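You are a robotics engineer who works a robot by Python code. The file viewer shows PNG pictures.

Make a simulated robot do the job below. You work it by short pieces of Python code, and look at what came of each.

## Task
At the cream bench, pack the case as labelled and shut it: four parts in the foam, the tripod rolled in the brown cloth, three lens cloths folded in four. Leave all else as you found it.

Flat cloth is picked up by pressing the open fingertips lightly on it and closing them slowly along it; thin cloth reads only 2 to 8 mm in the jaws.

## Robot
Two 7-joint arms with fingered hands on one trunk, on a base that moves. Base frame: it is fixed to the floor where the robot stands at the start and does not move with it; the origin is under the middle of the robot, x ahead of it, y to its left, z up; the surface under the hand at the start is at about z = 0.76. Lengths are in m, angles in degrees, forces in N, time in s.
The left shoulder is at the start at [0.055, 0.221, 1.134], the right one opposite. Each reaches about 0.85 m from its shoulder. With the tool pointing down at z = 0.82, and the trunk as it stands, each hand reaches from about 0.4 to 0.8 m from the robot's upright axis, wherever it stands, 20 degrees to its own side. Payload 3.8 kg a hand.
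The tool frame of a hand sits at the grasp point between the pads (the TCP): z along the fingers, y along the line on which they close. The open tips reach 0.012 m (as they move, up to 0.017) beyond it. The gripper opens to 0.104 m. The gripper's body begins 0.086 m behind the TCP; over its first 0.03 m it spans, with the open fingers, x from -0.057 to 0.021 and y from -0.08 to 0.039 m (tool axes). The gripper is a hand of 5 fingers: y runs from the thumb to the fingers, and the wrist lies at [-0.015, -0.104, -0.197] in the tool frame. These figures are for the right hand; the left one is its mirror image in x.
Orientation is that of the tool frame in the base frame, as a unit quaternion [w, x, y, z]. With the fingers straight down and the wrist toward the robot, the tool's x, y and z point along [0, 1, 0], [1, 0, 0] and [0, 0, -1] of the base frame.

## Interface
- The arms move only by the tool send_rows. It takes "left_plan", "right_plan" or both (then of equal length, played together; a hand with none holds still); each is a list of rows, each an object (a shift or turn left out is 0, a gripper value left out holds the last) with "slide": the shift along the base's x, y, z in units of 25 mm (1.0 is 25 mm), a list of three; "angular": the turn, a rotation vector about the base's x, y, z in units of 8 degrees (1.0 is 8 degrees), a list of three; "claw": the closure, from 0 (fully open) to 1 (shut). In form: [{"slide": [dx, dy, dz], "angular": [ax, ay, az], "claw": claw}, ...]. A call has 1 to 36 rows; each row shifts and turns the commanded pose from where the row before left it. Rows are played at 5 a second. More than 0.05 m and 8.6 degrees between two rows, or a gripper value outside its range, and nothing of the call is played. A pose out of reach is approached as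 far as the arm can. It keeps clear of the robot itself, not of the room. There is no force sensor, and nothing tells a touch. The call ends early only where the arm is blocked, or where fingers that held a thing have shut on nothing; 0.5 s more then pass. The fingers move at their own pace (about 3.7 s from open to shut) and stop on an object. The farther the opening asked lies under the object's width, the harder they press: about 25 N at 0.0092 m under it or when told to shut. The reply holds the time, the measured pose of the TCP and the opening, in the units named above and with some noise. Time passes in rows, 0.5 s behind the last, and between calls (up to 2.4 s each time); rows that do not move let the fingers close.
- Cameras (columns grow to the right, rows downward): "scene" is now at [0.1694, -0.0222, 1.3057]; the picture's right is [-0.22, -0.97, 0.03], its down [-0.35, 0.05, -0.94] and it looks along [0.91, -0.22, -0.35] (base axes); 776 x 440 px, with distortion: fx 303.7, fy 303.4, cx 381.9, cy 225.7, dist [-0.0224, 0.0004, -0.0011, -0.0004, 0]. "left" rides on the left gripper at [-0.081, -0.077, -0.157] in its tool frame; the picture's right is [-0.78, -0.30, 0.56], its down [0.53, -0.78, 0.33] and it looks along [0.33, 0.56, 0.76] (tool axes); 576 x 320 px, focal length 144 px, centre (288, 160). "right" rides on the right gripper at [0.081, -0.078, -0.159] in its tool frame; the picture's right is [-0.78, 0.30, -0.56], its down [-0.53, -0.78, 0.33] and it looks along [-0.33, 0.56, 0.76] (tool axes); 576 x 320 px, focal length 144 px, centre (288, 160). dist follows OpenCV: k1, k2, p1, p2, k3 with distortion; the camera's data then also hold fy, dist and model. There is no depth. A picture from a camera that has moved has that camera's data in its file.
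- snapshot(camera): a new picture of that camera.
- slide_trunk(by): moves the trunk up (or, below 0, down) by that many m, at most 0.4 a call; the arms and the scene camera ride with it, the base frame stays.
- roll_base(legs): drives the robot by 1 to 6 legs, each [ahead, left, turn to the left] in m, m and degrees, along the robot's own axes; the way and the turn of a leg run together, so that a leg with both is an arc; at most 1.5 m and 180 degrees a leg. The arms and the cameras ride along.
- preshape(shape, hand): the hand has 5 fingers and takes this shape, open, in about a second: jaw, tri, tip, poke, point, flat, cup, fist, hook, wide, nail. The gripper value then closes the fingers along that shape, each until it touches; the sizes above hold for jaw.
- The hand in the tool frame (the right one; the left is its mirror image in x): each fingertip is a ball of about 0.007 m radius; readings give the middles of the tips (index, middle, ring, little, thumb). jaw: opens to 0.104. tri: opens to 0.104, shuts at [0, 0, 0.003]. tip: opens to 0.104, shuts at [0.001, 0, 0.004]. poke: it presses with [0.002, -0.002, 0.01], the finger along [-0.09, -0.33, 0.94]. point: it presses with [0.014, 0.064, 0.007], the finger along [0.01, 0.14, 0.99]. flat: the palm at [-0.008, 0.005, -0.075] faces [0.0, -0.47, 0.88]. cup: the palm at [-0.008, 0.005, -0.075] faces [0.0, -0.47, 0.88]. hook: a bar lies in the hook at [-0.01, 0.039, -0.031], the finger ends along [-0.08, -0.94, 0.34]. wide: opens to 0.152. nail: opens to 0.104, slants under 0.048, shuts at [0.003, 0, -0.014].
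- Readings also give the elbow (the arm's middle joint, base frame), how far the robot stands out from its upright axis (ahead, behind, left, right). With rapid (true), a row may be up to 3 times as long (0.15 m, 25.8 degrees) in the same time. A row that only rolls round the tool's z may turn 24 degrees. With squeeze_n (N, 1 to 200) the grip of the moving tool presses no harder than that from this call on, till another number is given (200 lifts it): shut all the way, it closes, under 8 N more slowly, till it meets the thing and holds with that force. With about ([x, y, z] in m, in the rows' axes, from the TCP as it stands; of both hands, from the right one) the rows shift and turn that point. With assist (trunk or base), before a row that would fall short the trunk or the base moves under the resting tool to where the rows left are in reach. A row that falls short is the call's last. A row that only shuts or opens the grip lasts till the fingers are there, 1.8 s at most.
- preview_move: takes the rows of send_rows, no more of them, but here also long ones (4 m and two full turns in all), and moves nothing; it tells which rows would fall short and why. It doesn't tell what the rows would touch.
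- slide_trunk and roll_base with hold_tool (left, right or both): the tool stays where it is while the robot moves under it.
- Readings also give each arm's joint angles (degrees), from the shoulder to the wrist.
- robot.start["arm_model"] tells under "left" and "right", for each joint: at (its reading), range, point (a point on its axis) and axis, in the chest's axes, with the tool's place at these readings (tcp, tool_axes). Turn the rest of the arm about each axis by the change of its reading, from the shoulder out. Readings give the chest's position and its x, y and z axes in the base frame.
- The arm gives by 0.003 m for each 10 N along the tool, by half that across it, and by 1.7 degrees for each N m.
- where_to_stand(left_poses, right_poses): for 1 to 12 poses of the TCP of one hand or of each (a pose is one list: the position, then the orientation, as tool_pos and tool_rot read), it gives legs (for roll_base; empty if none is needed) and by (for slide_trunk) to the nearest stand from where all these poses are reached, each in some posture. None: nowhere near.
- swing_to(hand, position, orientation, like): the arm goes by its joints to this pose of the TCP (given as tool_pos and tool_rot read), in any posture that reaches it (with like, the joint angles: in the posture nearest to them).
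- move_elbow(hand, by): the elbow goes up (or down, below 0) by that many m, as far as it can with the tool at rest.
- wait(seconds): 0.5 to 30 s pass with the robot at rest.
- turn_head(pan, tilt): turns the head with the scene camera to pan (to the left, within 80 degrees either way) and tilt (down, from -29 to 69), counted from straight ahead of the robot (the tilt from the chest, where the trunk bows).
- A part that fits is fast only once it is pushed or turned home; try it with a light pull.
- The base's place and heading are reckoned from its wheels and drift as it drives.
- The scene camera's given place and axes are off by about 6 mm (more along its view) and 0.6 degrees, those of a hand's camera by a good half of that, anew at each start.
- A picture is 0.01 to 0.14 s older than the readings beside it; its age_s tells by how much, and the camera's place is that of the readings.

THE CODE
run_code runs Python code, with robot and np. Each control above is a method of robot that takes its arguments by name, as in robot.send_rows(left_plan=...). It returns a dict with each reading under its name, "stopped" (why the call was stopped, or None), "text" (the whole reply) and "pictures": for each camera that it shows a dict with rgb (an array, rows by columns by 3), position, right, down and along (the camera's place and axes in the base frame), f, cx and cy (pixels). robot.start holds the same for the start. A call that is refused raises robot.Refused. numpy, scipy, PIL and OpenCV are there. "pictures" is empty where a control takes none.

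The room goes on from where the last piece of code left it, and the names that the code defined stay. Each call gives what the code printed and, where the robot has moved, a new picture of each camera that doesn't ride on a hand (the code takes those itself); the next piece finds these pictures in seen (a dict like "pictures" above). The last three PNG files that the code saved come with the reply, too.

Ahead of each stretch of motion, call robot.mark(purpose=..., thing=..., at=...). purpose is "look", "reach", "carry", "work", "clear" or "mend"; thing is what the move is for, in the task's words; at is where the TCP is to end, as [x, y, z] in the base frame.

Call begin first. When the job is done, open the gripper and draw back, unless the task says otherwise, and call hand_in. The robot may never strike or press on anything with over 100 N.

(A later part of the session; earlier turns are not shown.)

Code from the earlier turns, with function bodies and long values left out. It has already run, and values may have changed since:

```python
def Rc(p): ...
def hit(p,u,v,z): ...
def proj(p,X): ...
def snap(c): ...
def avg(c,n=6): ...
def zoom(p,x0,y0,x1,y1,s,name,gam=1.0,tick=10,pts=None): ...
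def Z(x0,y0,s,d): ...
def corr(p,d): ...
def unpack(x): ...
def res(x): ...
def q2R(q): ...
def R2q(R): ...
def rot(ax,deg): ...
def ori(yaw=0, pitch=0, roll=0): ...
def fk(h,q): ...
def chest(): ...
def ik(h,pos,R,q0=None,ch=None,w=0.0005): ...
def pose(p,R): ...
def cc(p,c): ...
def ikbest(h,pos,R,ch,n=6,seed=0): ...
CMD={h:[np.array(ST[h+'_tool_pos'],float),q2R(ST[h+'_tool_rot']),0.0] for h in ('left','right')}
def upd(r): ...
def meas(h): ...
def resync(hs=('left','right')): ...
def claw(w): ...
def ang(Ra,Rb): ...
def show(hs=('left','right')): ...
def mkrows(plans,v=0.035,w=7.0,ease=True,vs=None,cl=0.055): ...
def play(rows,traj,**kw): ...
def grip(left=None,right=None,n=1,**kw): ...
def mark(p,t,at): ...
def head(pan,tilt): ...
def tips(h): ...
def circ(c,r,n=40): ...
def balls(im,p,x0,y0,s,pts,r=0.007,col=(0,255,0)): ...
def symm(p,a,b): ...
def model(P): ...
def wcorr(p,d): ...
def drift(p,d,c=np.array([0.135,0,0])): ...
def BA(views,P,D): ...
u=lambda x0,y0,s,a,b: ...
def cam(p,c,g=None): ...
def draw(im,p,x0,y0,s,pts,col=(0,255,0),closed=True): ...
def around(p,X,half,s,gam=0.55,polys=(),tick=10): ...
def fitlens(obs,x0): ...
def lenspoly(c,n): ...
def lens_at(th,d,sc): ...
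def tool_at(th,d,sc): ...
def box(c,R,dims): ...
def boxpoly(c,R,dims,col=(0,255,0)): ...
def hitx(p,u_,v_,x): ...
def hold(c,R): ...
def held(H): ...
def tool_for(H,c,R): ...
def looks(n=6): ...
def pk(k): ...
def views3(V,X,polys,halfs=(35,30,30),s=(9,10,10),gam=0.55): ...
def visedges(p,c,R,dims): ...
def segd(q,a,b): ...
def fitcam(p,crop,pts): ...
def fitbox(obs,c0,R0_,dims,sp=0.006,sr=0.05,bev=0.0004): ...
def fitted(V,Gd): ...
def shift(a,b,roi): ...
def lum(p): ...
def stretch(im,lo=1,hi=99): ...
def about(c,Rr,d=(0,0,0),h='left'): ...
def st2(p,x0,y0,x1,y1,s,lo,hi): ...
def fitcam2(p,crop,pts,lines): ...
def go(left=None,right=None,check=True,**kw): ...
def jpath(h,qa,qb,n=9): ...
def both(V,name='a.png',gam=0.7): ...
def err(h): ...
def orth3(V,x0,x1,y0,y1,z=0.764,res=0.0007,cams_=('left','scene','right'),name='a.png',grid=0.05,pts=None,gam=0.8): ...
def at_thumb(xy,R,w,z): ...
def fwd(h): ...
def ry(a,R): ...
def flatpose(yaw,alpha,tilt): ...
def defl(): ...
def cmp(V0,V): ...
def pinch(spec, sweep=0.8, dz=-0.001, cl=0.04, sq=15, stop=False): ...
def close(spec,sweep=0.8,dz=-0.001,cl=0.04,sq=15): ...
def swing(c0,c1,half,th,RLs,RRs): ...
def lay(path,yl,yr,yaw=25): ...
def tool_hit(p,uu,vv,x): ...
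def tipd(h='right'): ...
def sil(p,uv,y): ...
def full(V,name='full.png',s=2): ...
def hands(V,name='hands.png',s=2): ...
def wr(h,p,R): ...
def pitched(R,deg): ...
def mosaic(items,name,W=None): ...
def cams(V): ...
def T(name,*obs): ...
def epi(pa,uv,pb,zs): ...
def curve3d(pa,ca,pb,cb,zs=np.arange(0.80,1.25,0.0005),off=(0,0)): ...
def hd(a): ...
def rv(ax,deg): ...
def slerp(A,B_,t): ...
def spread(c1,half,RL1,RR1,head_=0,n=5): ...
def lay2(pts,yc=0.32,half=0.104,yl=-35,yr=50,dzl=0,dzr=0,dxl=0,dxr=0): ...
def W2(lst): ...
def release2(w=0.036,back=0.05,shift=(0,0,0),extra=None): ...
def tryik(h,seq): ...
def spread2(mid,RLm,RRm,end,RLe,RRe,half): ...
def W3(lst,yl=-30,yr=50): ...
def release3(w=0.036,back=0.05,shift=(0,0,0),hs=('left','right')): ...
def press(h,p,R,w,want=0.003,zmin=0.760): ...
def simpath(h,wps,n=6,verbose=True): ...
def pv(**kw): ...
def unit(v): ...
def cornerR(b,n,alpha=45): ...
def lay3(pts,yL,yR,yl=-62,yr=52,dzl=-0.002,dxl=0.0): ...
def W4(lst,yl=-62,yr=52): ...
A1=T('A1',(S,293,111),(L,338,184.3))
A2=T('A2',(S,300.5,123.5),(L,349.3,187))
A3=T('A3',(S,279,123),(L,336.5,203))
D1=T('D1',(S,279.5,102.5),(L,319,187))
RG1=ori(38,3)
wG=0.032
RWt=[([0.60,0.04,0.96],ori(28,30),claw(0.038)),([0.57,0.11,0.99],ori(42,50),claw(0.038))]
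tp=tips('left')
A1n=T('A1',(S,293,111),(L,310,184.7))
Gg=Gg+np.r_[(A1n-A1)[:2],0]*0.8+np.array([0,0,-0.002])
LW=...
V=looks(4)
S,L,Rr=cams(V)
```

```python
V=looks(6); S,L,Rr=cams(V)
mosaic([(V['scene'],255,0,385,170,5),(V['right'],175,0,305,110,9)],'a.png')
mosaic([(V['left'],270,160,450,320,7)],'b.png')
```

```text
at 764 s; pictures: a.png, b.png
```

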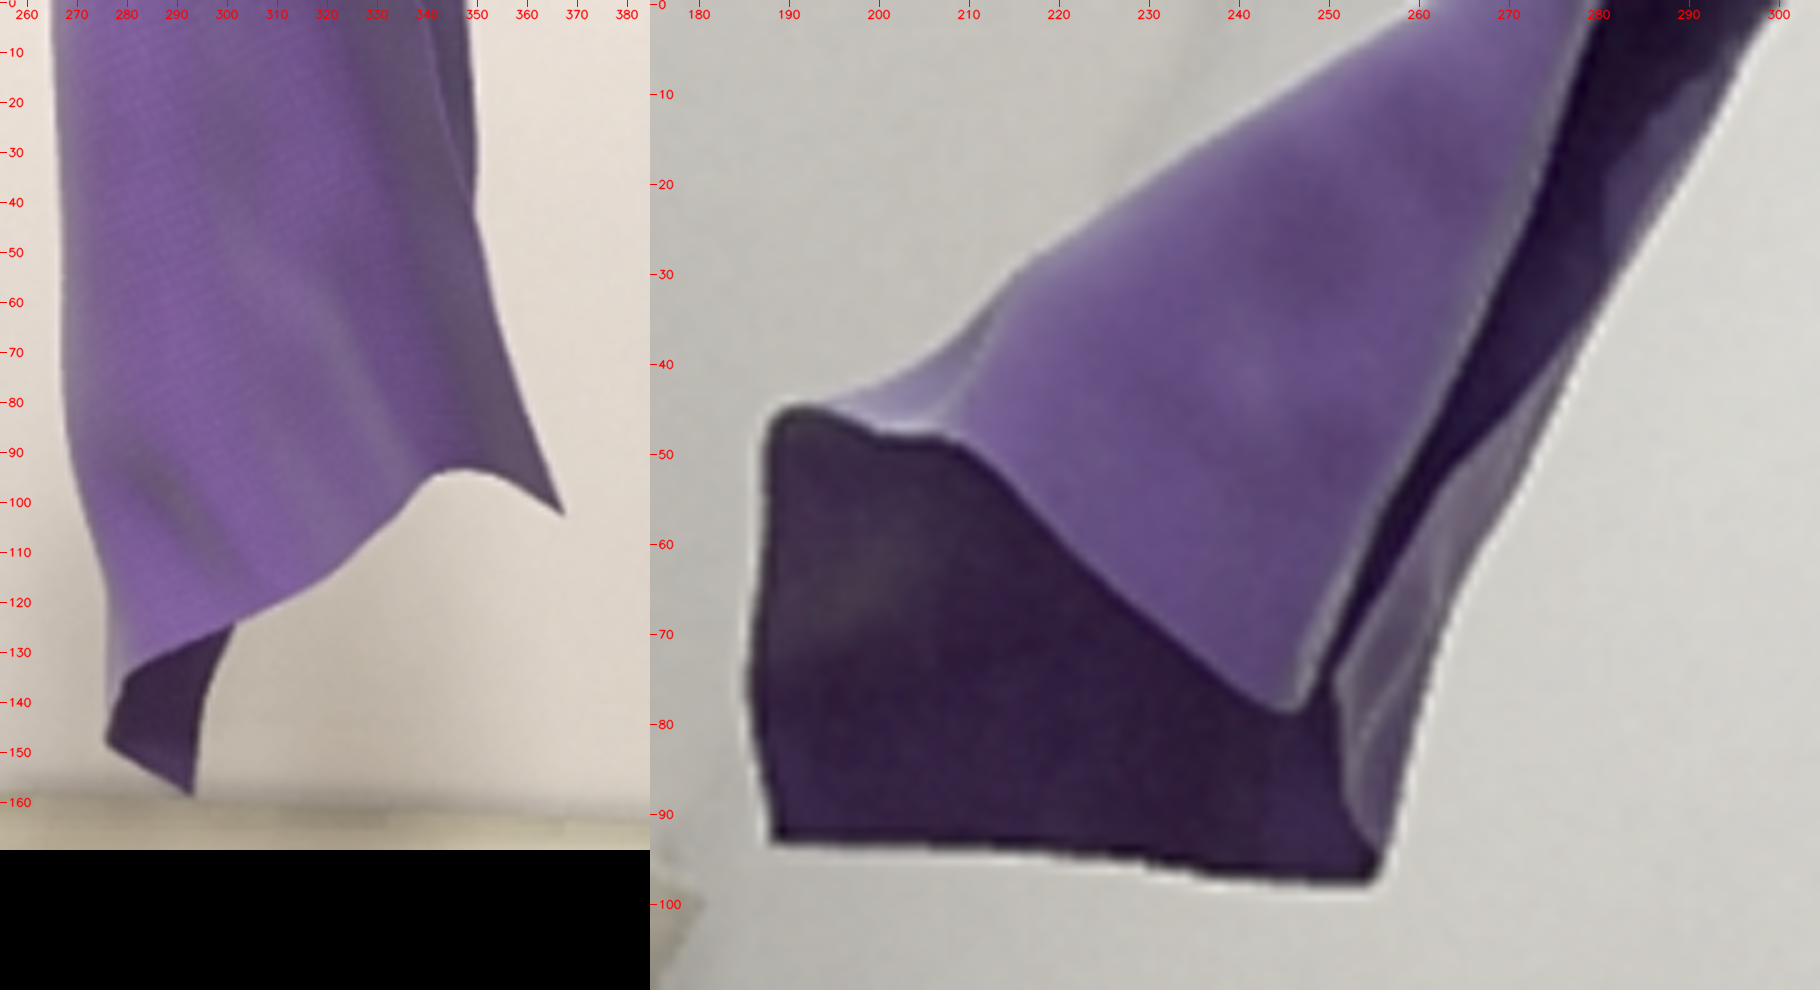

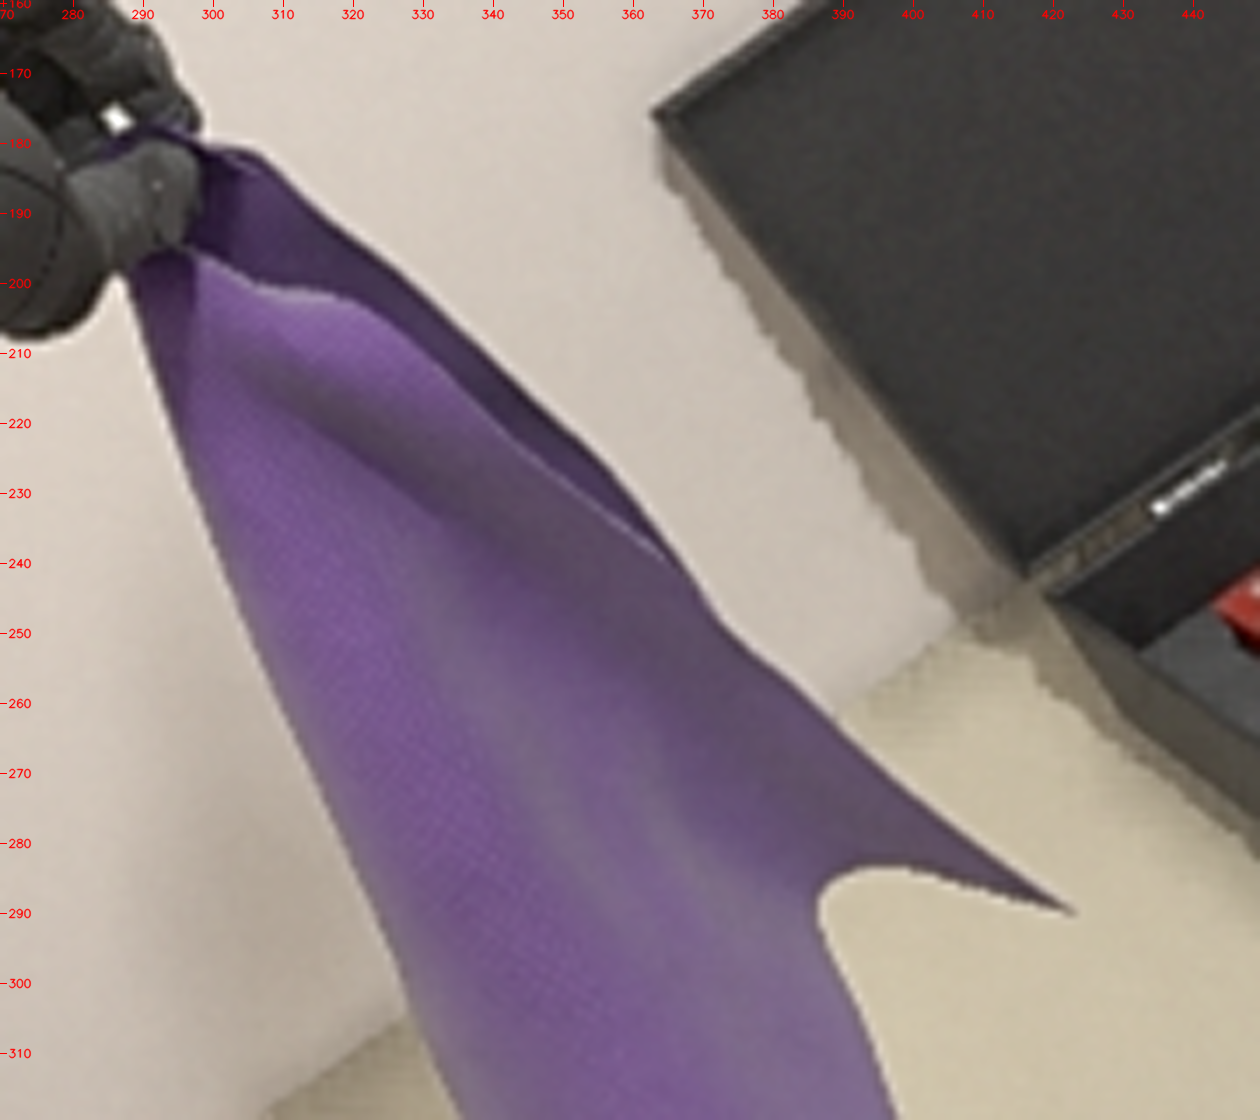

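```python
pL=CMD['left'][0]
N1=T('N1',(S,366.5,104),(L,423,290)); print(proj(Rr,N1), np.linalg.norm(N1-pL))
N1=T('N1',(S,366.5,104),(L,423,290),(Rr,246,78.5)); print(np.linalg.norm(N1-pL))
Lo=T('low',(S,292.5,160),(Rr,188,93.5)); print(np.linalg.norm(Lo-pL))
poly=[(188,47),(192,44.5),(200,47.5),(208,48.5),(214,53),(222,61),(232,69),(240,76),(246,79)]
pts=[(x-0.5,y+1.5) for x,y in [(281,134),(290,129),(301,124),(312,118.5),(322,113),(332,104),(340,95.5),(347,93),(355,95),(362,99)]]
H=curve3d(S,pts,Rr,poly); print(H)
polyL=[(398,320),(393,305),(388,295),(386.3,288),(389,284.5),(396,283),(405,285),(414,287.5),(423,290)]
print(curve3d(S,pts[4:],L,polyL))
ed=[(x-0.5,y+1.5) for x,y in [(364,94),(360,82),(355,66),(351,50),(346,32),(341,10)]]
polyE=[(246,78),(250,71),(256,58),(263,44),(270,29),(276,12),(279,0)]
print(curve3d(S,ed,Rr,polyE))
polyEL=[(423,290),(410,281),(397,271),(383,258),(373,249),(364,239),(352,230),(340,220),(328,209),(318,202),(308,200)]
print(curve3d(S,ed,L,polyEL))
mosaic([(V['left'],275,165,325,215,20)],'a.png')
```

```text
N1 [0.5637 0.2768 1.0942] [[1.2, -0.7], [-0.3, 1.3]]
[[246.9887  73.5634]] 0.21549022527526
N1 [0.568  0.2772 1.0894] [[1.7, 1.6], [-1.8, 0.9], [0.8, -0.8]]
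0.21945576769546118
low [0.5685 0.3923 1.0039] [[-0.1, 0.2], [0.1, -0.0]]
0.30232484861758324
[[0.5216 0.374  1.0715 0.3083]
 [0.5208 0.3608 1.079  0.1672]
 [0.5259 0.3486 1.083  0.0651]
 [0.5302 0.3359 1.088  0.1421]
 [0.544  0.3281 1.088  0.0679]
 [0.5644 0.3212 1.0895 0.1016]
 [0.5838 0.3156 1.0915 0.1559]
 [0.5882 0.3076 1.093  0.0951]
 [0.5845 0.2968 1.0925 0.4906]
 [0.5775 0.2869 1.091  1.1065]]
[[0.5615 0.3345 1.079  8.4722]
 [0.5644 0.3212 1.0895 0.1308]
 [0.5838 0.3156 1.0915 0.2183]
 [0.5916 0.3085 1.0915 0.0393]
 [0.5912 0.2984 1.0895 0.1241]
 [0.584  0.2883 1.088  0.0881]]
[[0.57   0.2825 1.1005 0.1701]
 [0.5716 0.2866 1.1135 0.0556]
 [0.5723 0.291  1.1305 0.1056]
 [0.5713 0.2938 1.147  0.2666]
 [0.573  0.2978 1.1635 0.289 ]
 [0.5695 0.2999 1.1835 0.3836]]
[[0.5552 0.2794 1.107  1.7704]
 [0.5442 0.2806 1.1245 0.4217]
 [0.5524 0.2865 1.1375 0.054 ]
 [0.5598 0.291  1.1505 0.0759]
 [0.5594 0.2944 1.167  0.0237]
 [0.562  0.2979 1.185  0.2073]]
at 764 s; pictures: a.png
```

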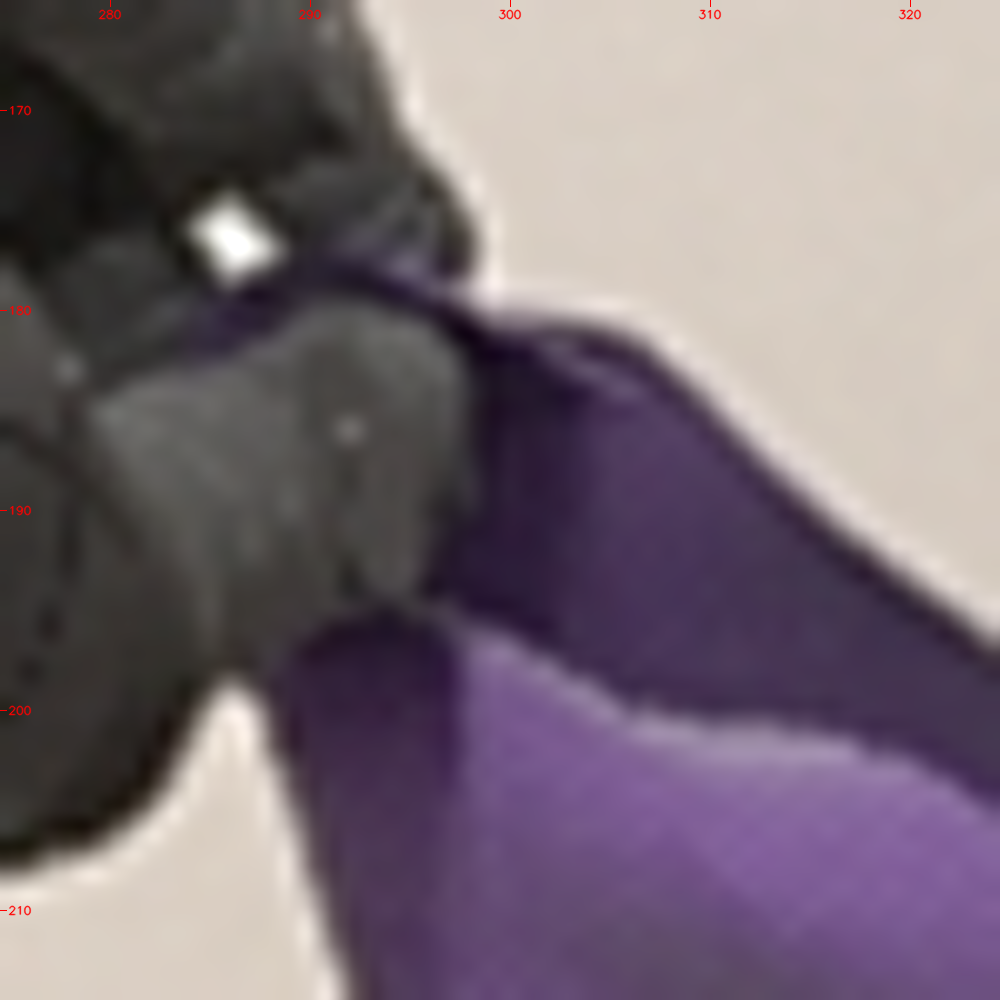

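```python
LW=[([0.59,0.33,1.305],ori(-52,50),1),([0.585,0.32,1.31],ori(-85,50),1)]
RWt=[([0.56,0.17,1.01],ori(58,80),claw(0.038)),([0.54,0.235,1.025],ori(55,115),claw(0.038))]
print(pv(left=LW,right=RWt))
simpath('left',[(np.array(a_),b_2) for a_,b_2,c_ in LW]); simpath('right',[(np.array(a_),b_2) for a_,b_2,c_ in RWt])
for a_,b_2,c_ in RWt: print(wr('right',np.array(a_),b_2), np.array(a_)+b_2@np.array([0.081,-0.078,-0.159]))
print(wr('left',np.array(LW[-1][0]),LW[-1][1]))
```

```text
every row is in reach
left 
[0.59  0.33  1.305] [ 72.  23.  -0. 105.  74. -80.  -7.] 0.0 elb [0.37 0.53 1.04]
[0.585 0.32  1.31 ] [ 84.  15.   2.  74.  98. -96. -31.] 0.0 elb [0.39 0.5  1.09]
[0.56 0.17 1.01] [ 40.  55. -55. 112.  40.  32.  17.] 0.0001 elb [ 0.23 -0.25  0.98]
[0.54  0.235 1.025] [ 35.  25. -57.  90.  33.  66.   5.] 0.0 elb [ 0.25 -0.12  0.89]
[ 0.4603 -0.0178  0.9418] [0.4012 0.0686 0.9608]
[0.4751 0.1161 0.8475] [0.4099 0.1904 0.8871]
[0.581  0.5382 1.357 ]
at 764 s; pictures: scene
```

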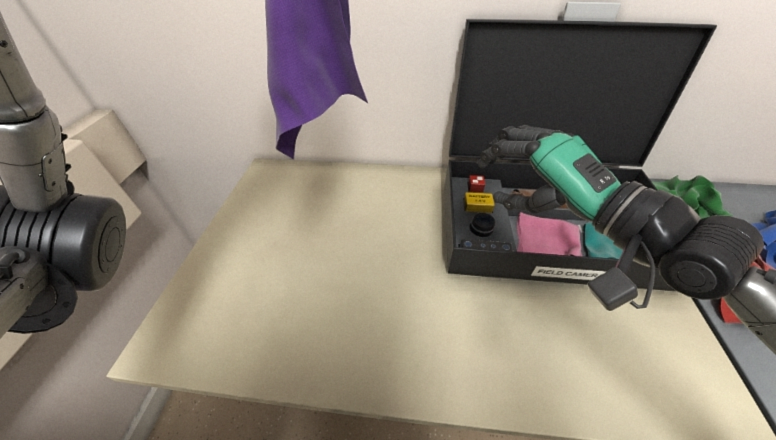

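```python
mark('reach','purple lens cloth',RWt[-1][0])
go(left=LW,right=RWt,v=0.018,w=6)
robot.wait(seconds=1.0)
V=looks(5); S,L,Rr=cams(V)
show()
mosaic([(V['scene'],270,0,420,180,5),(V['right'],190,90,330,230,7)],'a.png'); mosaic([(V['left'],270,160,450,320,6)],'b.png')
```

```text
t 766.8 stopped None
left [0.5845 0.3203 1.31  ] err [-0.5  0.3  0. ] ang 0.2 open 0.0016 q [83.8, 16.8, -0.1, 74.2, 100.6, -94.4, -30.8] elb [0.391, 0.5051, 1.0892]
right [0.5395 0.2355 1.0269] err [-0.5  0.5  1.9] ang 0.2 open 0.0382 q [39.0, 26.9, -61.9, 90.7, 38.1, 67.7, 2.2] elb [0.264, -0.1311, 0.905]
at 768 s; pictures: scene, a.png, b.png
```

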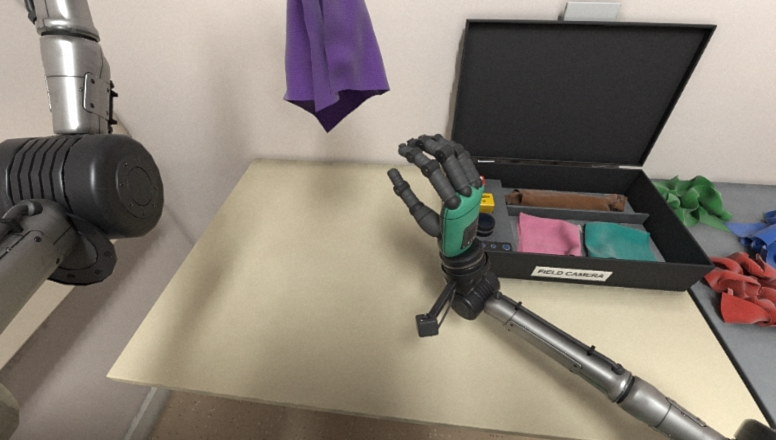

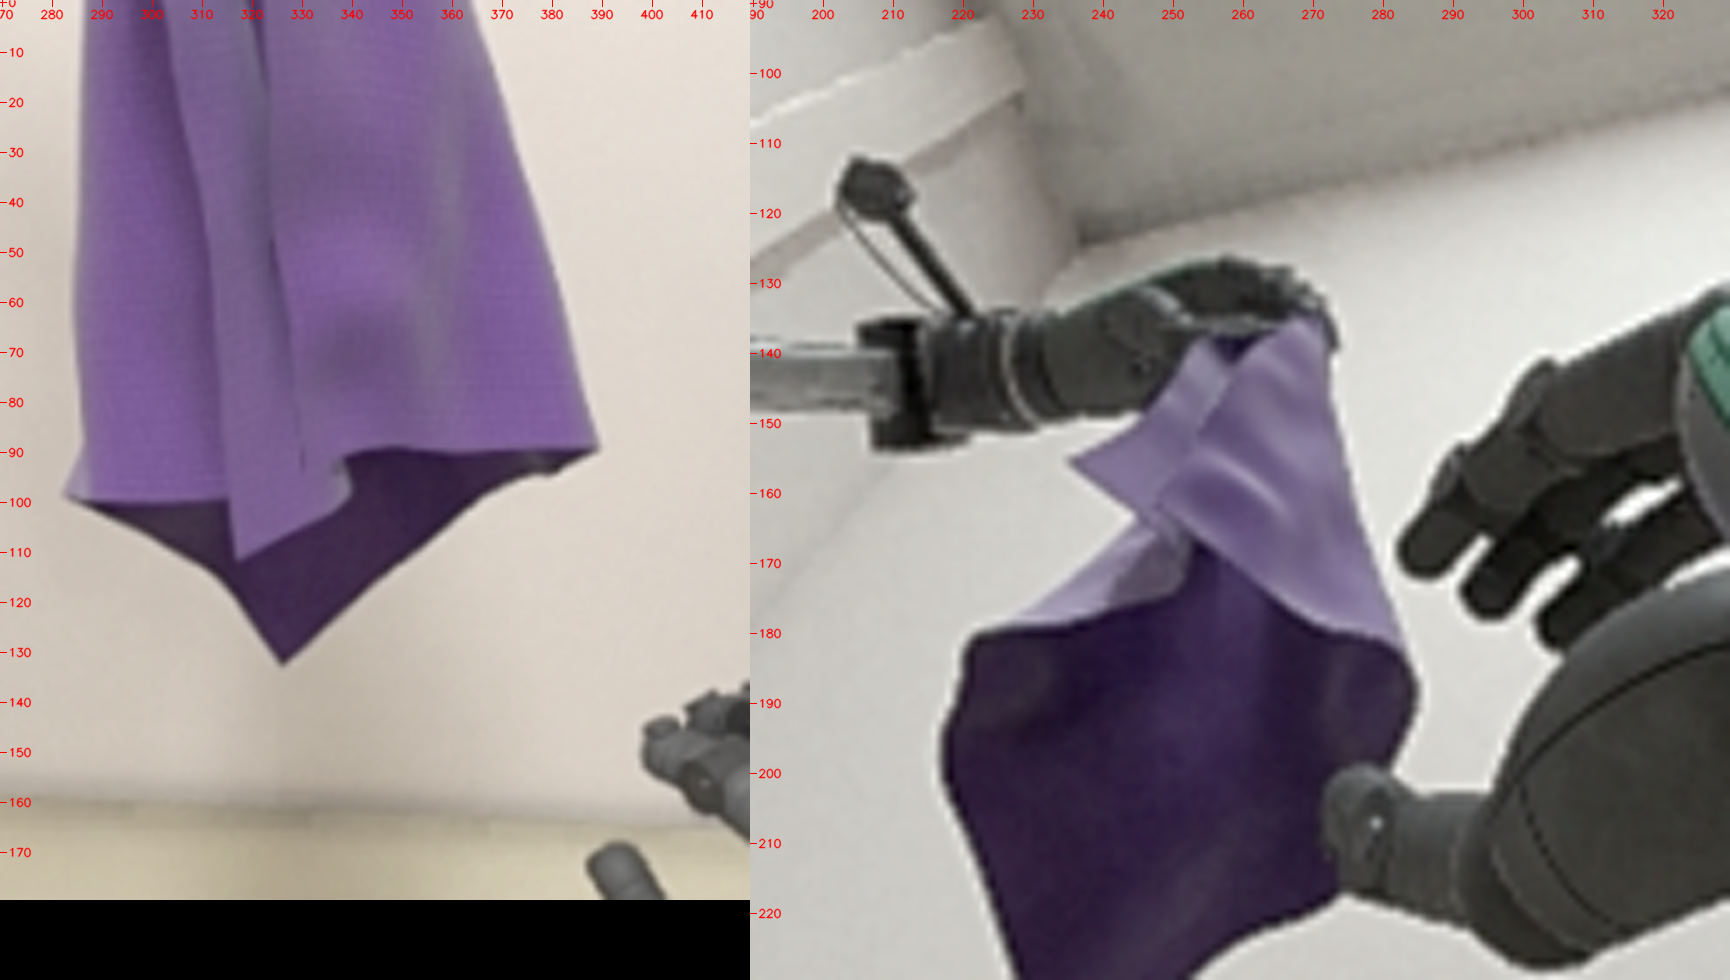

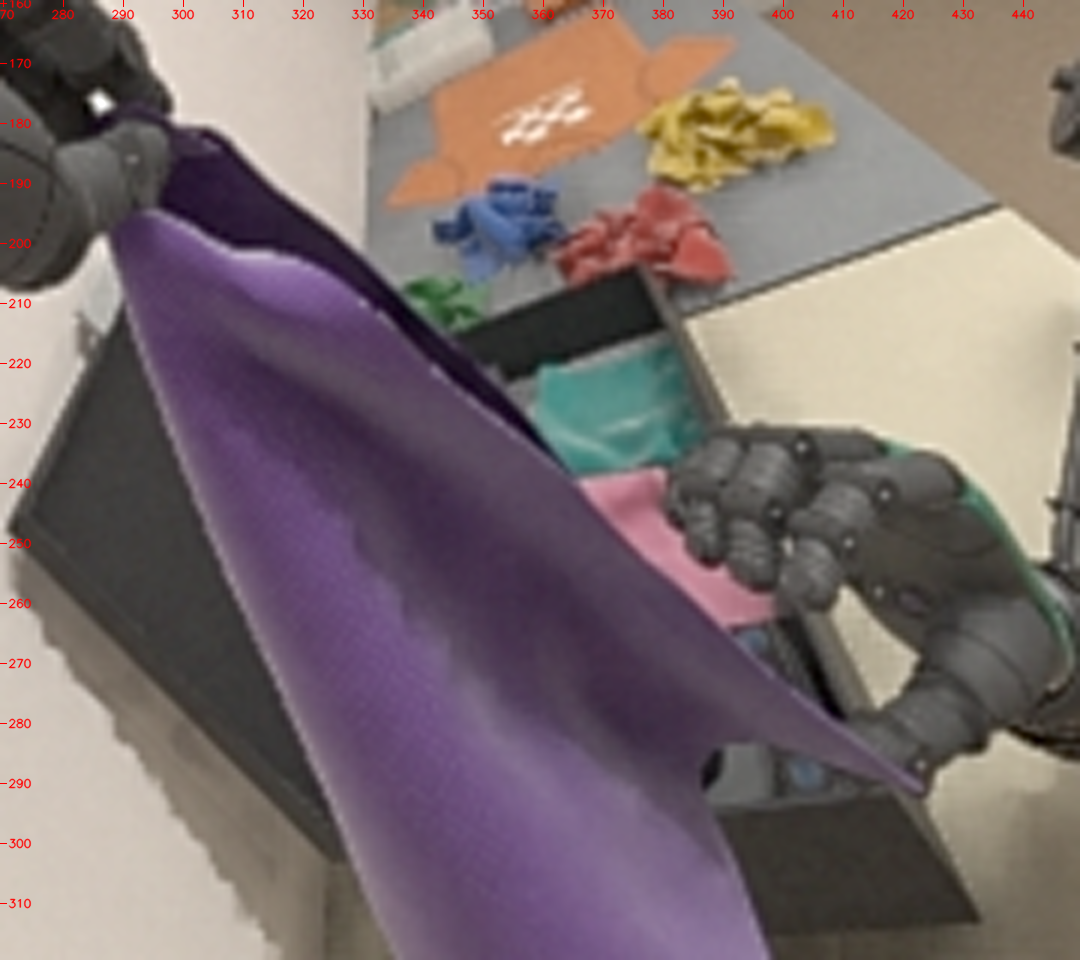

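```python
V=looks(6); S,L,Rr=cams(V)
mosaic([(V['scene'],300,50,400,125,10),(V['right'],225,140,290,195,14)],'a.png')
```

```text
at 769 s; pictures: a.png
```

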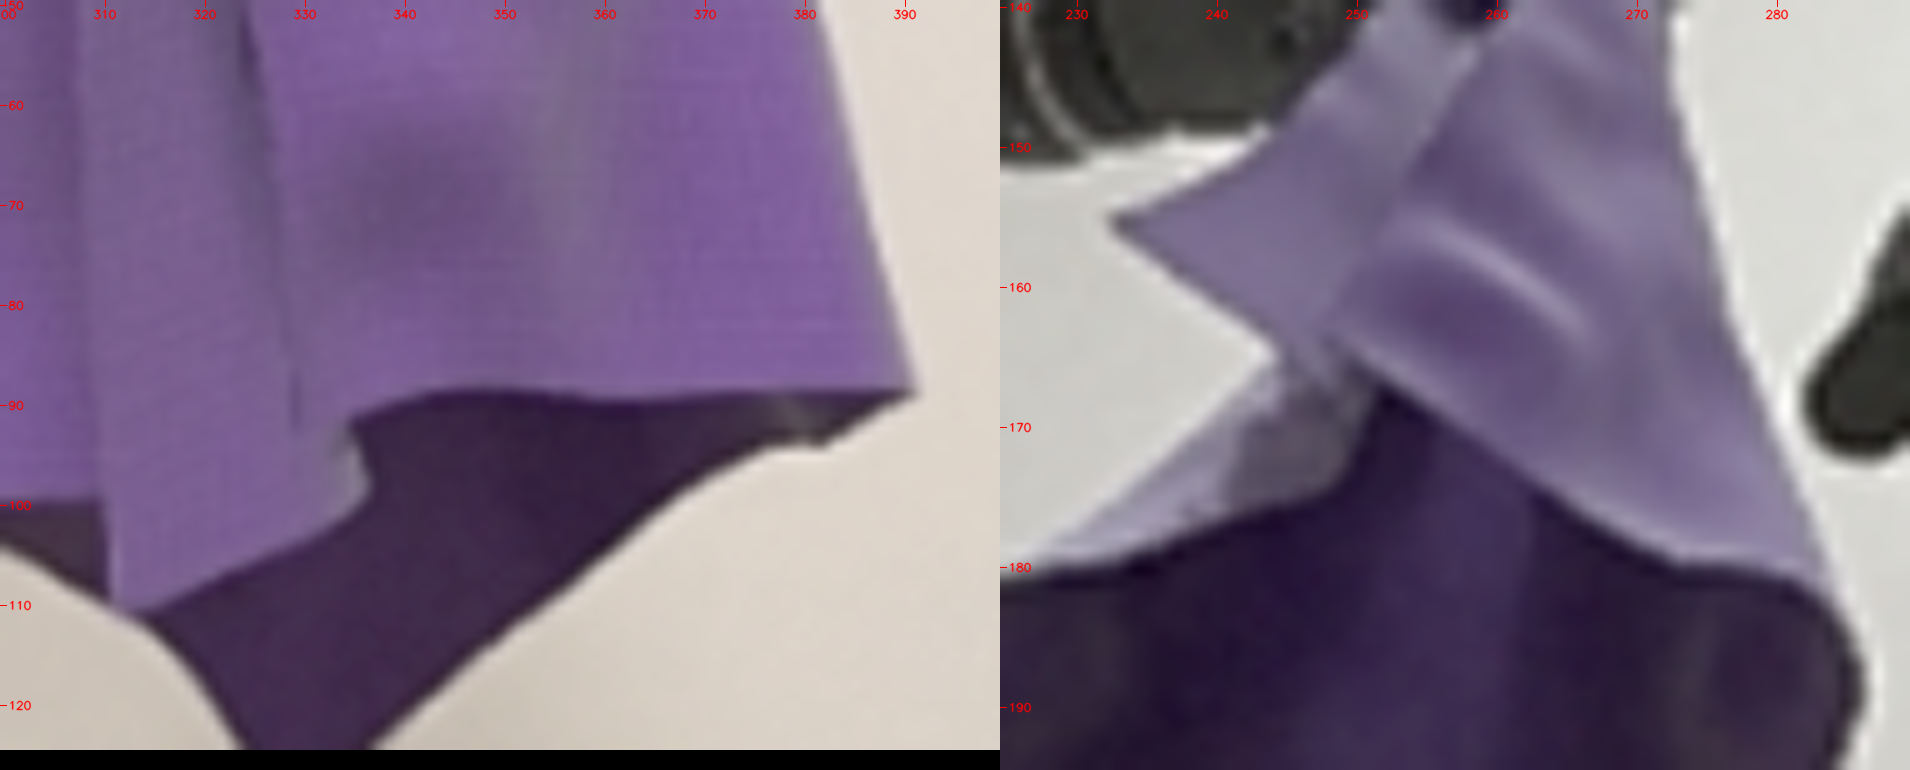

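```python
tp=tips('right')
for k in (0,4): print(k,tp[k],proj(S,tp[k]),proj(Rr,tp[k]))
o=np.array([-0.5,1.0])
N1=T('N1',(S,*(np.array([310.5,112])+o)),(Rr,232.5,155.3))
N2=T('N2',(S,*(np.array([329.3,93])+o)),(Rr,247.3,162)); print(np.linalg.norm(N2-CMD['left'][0]))
poly=[(247.3,162),(252,166.5),(258,170.5),(265,175.5),(272,179.5),(279,180.5),(284,184)]
print(curve3d(S,[np.array(p)+o for p in [(335,91),(342,88.7),(350,88.3),(360,89.5),(372,89),(385,88.7)]],Rr,poly))
print(curve3d(S,[np.array(p)+o for p in [(329,85),(328,75),(326.5,63),(324.5,50)]],Rr,[(247.3,162),(250,157.5),(253,153),(256,147.5),(259,143)]))
print(curve3d(S,[np.array(p)+o for p in [(318,109),(326,105),(333,101.5),(336.5,98)]],Rr,[(232.5,155.3),(238,160),(244,164.5),(249,168),(250,171),(248,174.5),(240,177)]))
```

```text
0 [0.5303 0.2328 1.0516] [[401.9221 152.7952]] [[285.9518 167.3647]]
4 [0.5469 0.2464 1.0037] [[391.9202 176.0772]] [[277.3609 203.3653]]
N1 [0.5175 0.3313 1.1026] [[-0.3, 0.2], [0.2, 0.0]]
N2 [0.5435 0.3165 1.1122] [[-0.7, 0.3], [0.4, -0.0]]
0.20217001665884163
[[0.5538 0.312  1.1105 0.0767]
 [0.5628 0.3062 1.1095 0.1241]
 [0.5705 0.2988 1.107  0.0731]
 [0.58   0.2891 1.102  0.2353]
 [0.5885 0.2761 1.0995 0.2464]
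 [0.599  0.2616 1.096  0.2258]]
[[0.5415 0.314  1.122  0.1085]
 [0.5423 0.3138 1.132  0.0456]
 [0.5432 0.3138 1.1435 0.1698]
 [0.5453 0.3146 1.155  0.0281]]
[[0.5286 0.3262 1.101  0.224 ]
 [0.5388 0.3199 1.101  0.1656]
 [0.5597 0.318  1.0955 0.0137]
 [0.5583 0.3127 1.1005 1.1602]]
at 769 s; pictures: none, as the robot has not moved
```

```python
RN=ori(54,136)
pre=np.array([0.562,0.302,1.072])
RWt=[([0.55,0.27,1.05],ori(55,126),claw(0.034)),(pre,RN,claw(0.032))]
simpath('right',[(np.array(a_),b_2) for a_,b_2,c_ in RWt])
mark('reach','purple lens cloth',pre)
go(right=RWt,v=0.012,w=5)
robot.wait(seconds=1.0)
V=looks(5); S,L,Rr=cams(V)
show()
mosaic([(V['scene'],300,50,400,135,10),(V['right'],245,150,315,215,13)],'a.png')
```

```text
[0.55 0.27 1.05] [ 44.  13. -62.  76.  36.  78.   3.] 0.0 elb [ 0.29 -0.06  0.9 ]
[0.562 0.302 1.072] [ 50.  -1. -61.  58.  34.  90.   4.] 0.0 elb [0.32 0.01 0.92]
t 770.9 stopped None
left [0.5846 0.3202 1.31  ] err [-0.4  0.2  0. ] ang 0.2 open 0.0016 q [83.8, 16.8, -0.1, 74.2, 100.6, -94.4, -30.8] elb [0.391, 0.5051, 1.0892]
right [0.5619 0.3028 1.0741] err [-0.1  0.8  2.1] ang 0.2 open 0.0328 q [49.2, -1.0, -60.3, 58.9, 33.3, 89.3, 4.4] elb [0.3141, 0.0093, 0.9211]
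at 772 s; pictures: scene, a.png
```

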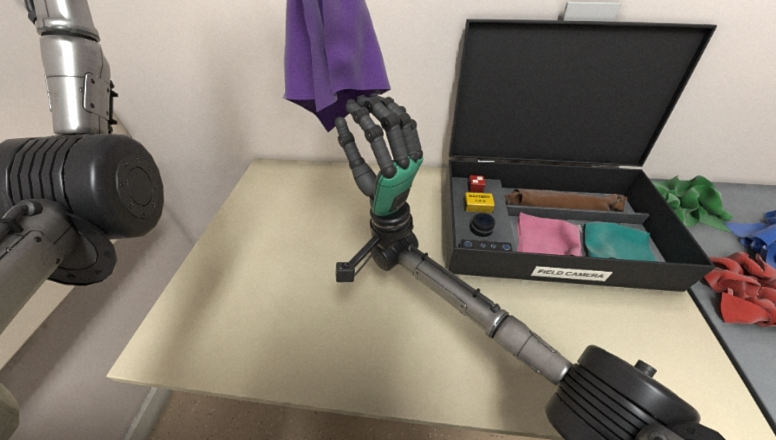

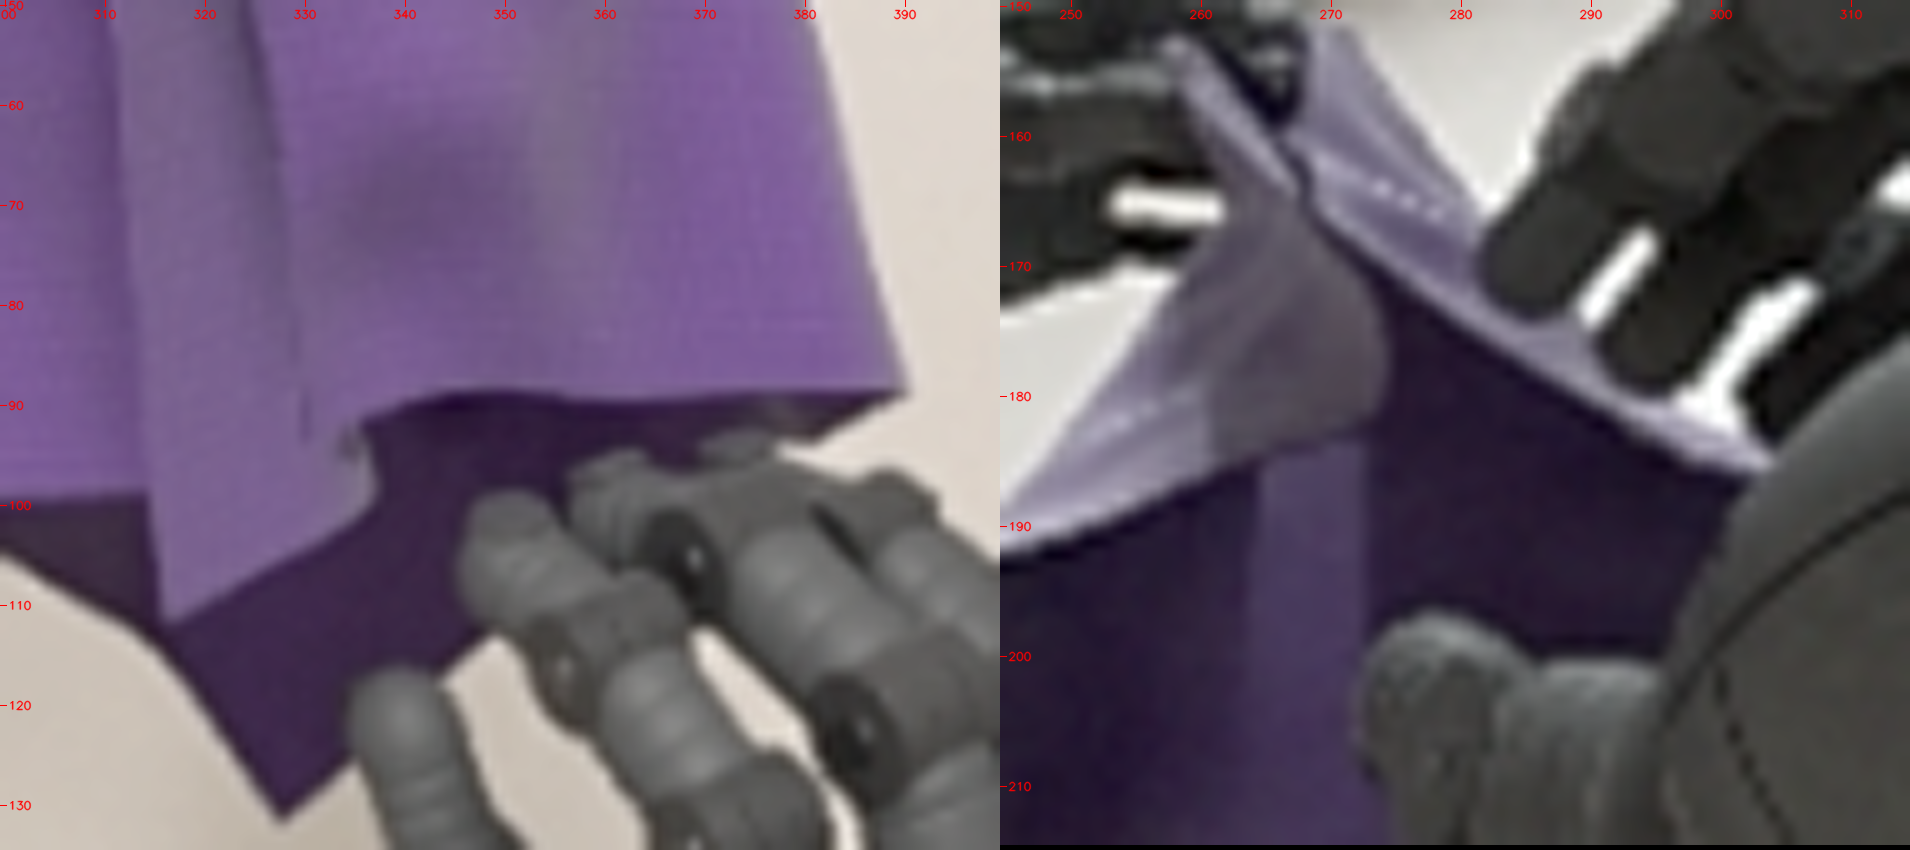

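```python
tp=tips('right')
for k in (0,1,4): print(k,tp[k],proj(S,tp[k]),proj(Rr,tp[k]))
o=np.array([-0.5,1.5])
N2=T('N2',(S,*(np.array([330,94])+o)),(Rr,268.5,165.5))
poly=[(268.5,165.5),(272,169),(278,173.5),(285,177.5),(292,182),(300,185.5),(306,187)]
print(curve3d(S,[np.array(p)+o for p in [(335,91.5),(342,89),(350,88.5),(360,89.5),(372,89)]],Rr,poly))
print(curve3d(S,[np.array(p)+o for p in [(326,106.5),(333,102.5),(337,98.5)]],Rr,[(259,154),(264,161),(269,167),(273,172),(274.5,177),(273,182),(266,184.5)]))
for uv in [(274.5,177),(273,182),(266,184.5)]: print(uv,hit(Rr,*uv,1.099))
```

```text
0 [0.5487 0.2956 1.0939] [[349.384  108.8574]] [[285.2296 168.5525]]
1 [0.5627 0.2853 1.093 ] [[360.5568 104.4559]] [[294.611  174.9062]]
4 [0.5732 0.3178 1.0601] [[339.015  124.6696]] [[278.6019 201.0352]]
N2 [0.5428 0.3162 1.1111] [[-1.2, 0.0], [0.8, -0.0]]
[[0.5523 0.3117 1.11   0.2181]
 [0.5618 0.306  1.109  0.3015]
 [0.5698 0.2986 1.1065 0.2271]
 [0.5797 0.2891 1.1015 0.1893]
 [0.5894 0.2763 1.0985 0.0252]]
[[0.535  0.319  1.1005 0.0346]
 [0.5474 0.3143 1.0995 0.2123]
 [0.559  0.3125 1.099  1.2225]]
(274.5, 177) [0.5581 0.3141 1.099 ]
(273, 182) [0.5651 0.3186 1.099 ]
(266, 184.5) [0.5652 0.3295 1.099 ]
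at 772 s; pictures: none, as the robot has not moved
```

```python
Gn=np.array([0.5625,0.3040,1.1215])
mark('reach','purple lens cloth',Gn)
go(right=[([0.562,0.3025,1.095],RN,claw(.032)),(Gn,RN,claw(.026))],v=0.01,cl=0.07,squeeze_n=15)
V=looks(2); S,L,Rr=cams(V)
mosaic([(V['scene'],300,40,400,125,10),(V['right'],250,155,320,220,13)],'a.png')
go(right=[(Gn+[0.0005,0.0005,0.001],RN,1)],v=0.005,cl=0.07,squeeze_n=15)
grip(right=1)
V=looks(3); S,L,Rr=cams(V)
show()
mosaic([(V['scene'],300,40,400,125,10),(V['right'],250,155,320,220,13)],'b.png')
```

```text
t 776.9 stopped None
left [0.5841 0.3203 1.3101] err [-0.9  0.3  0.1] ang 0.2 open 0.0016 q [83.9, 16.8, -0.1, 74.4, 100.6, -94.4, -30.6] elb [0.391, 0.5051, 1.0892]
right [0.5632 0.3048 1.1245] err [0.2 0.3 2. ] ang 0.3 open 0.0082 q [51.3, 1.4, -59.5, 67.8, 35.9, 81.6, 1.5] elb [0.3231, -0.003, 0.9271]
at 777 s; pictures: scene, a.png, b.png
```

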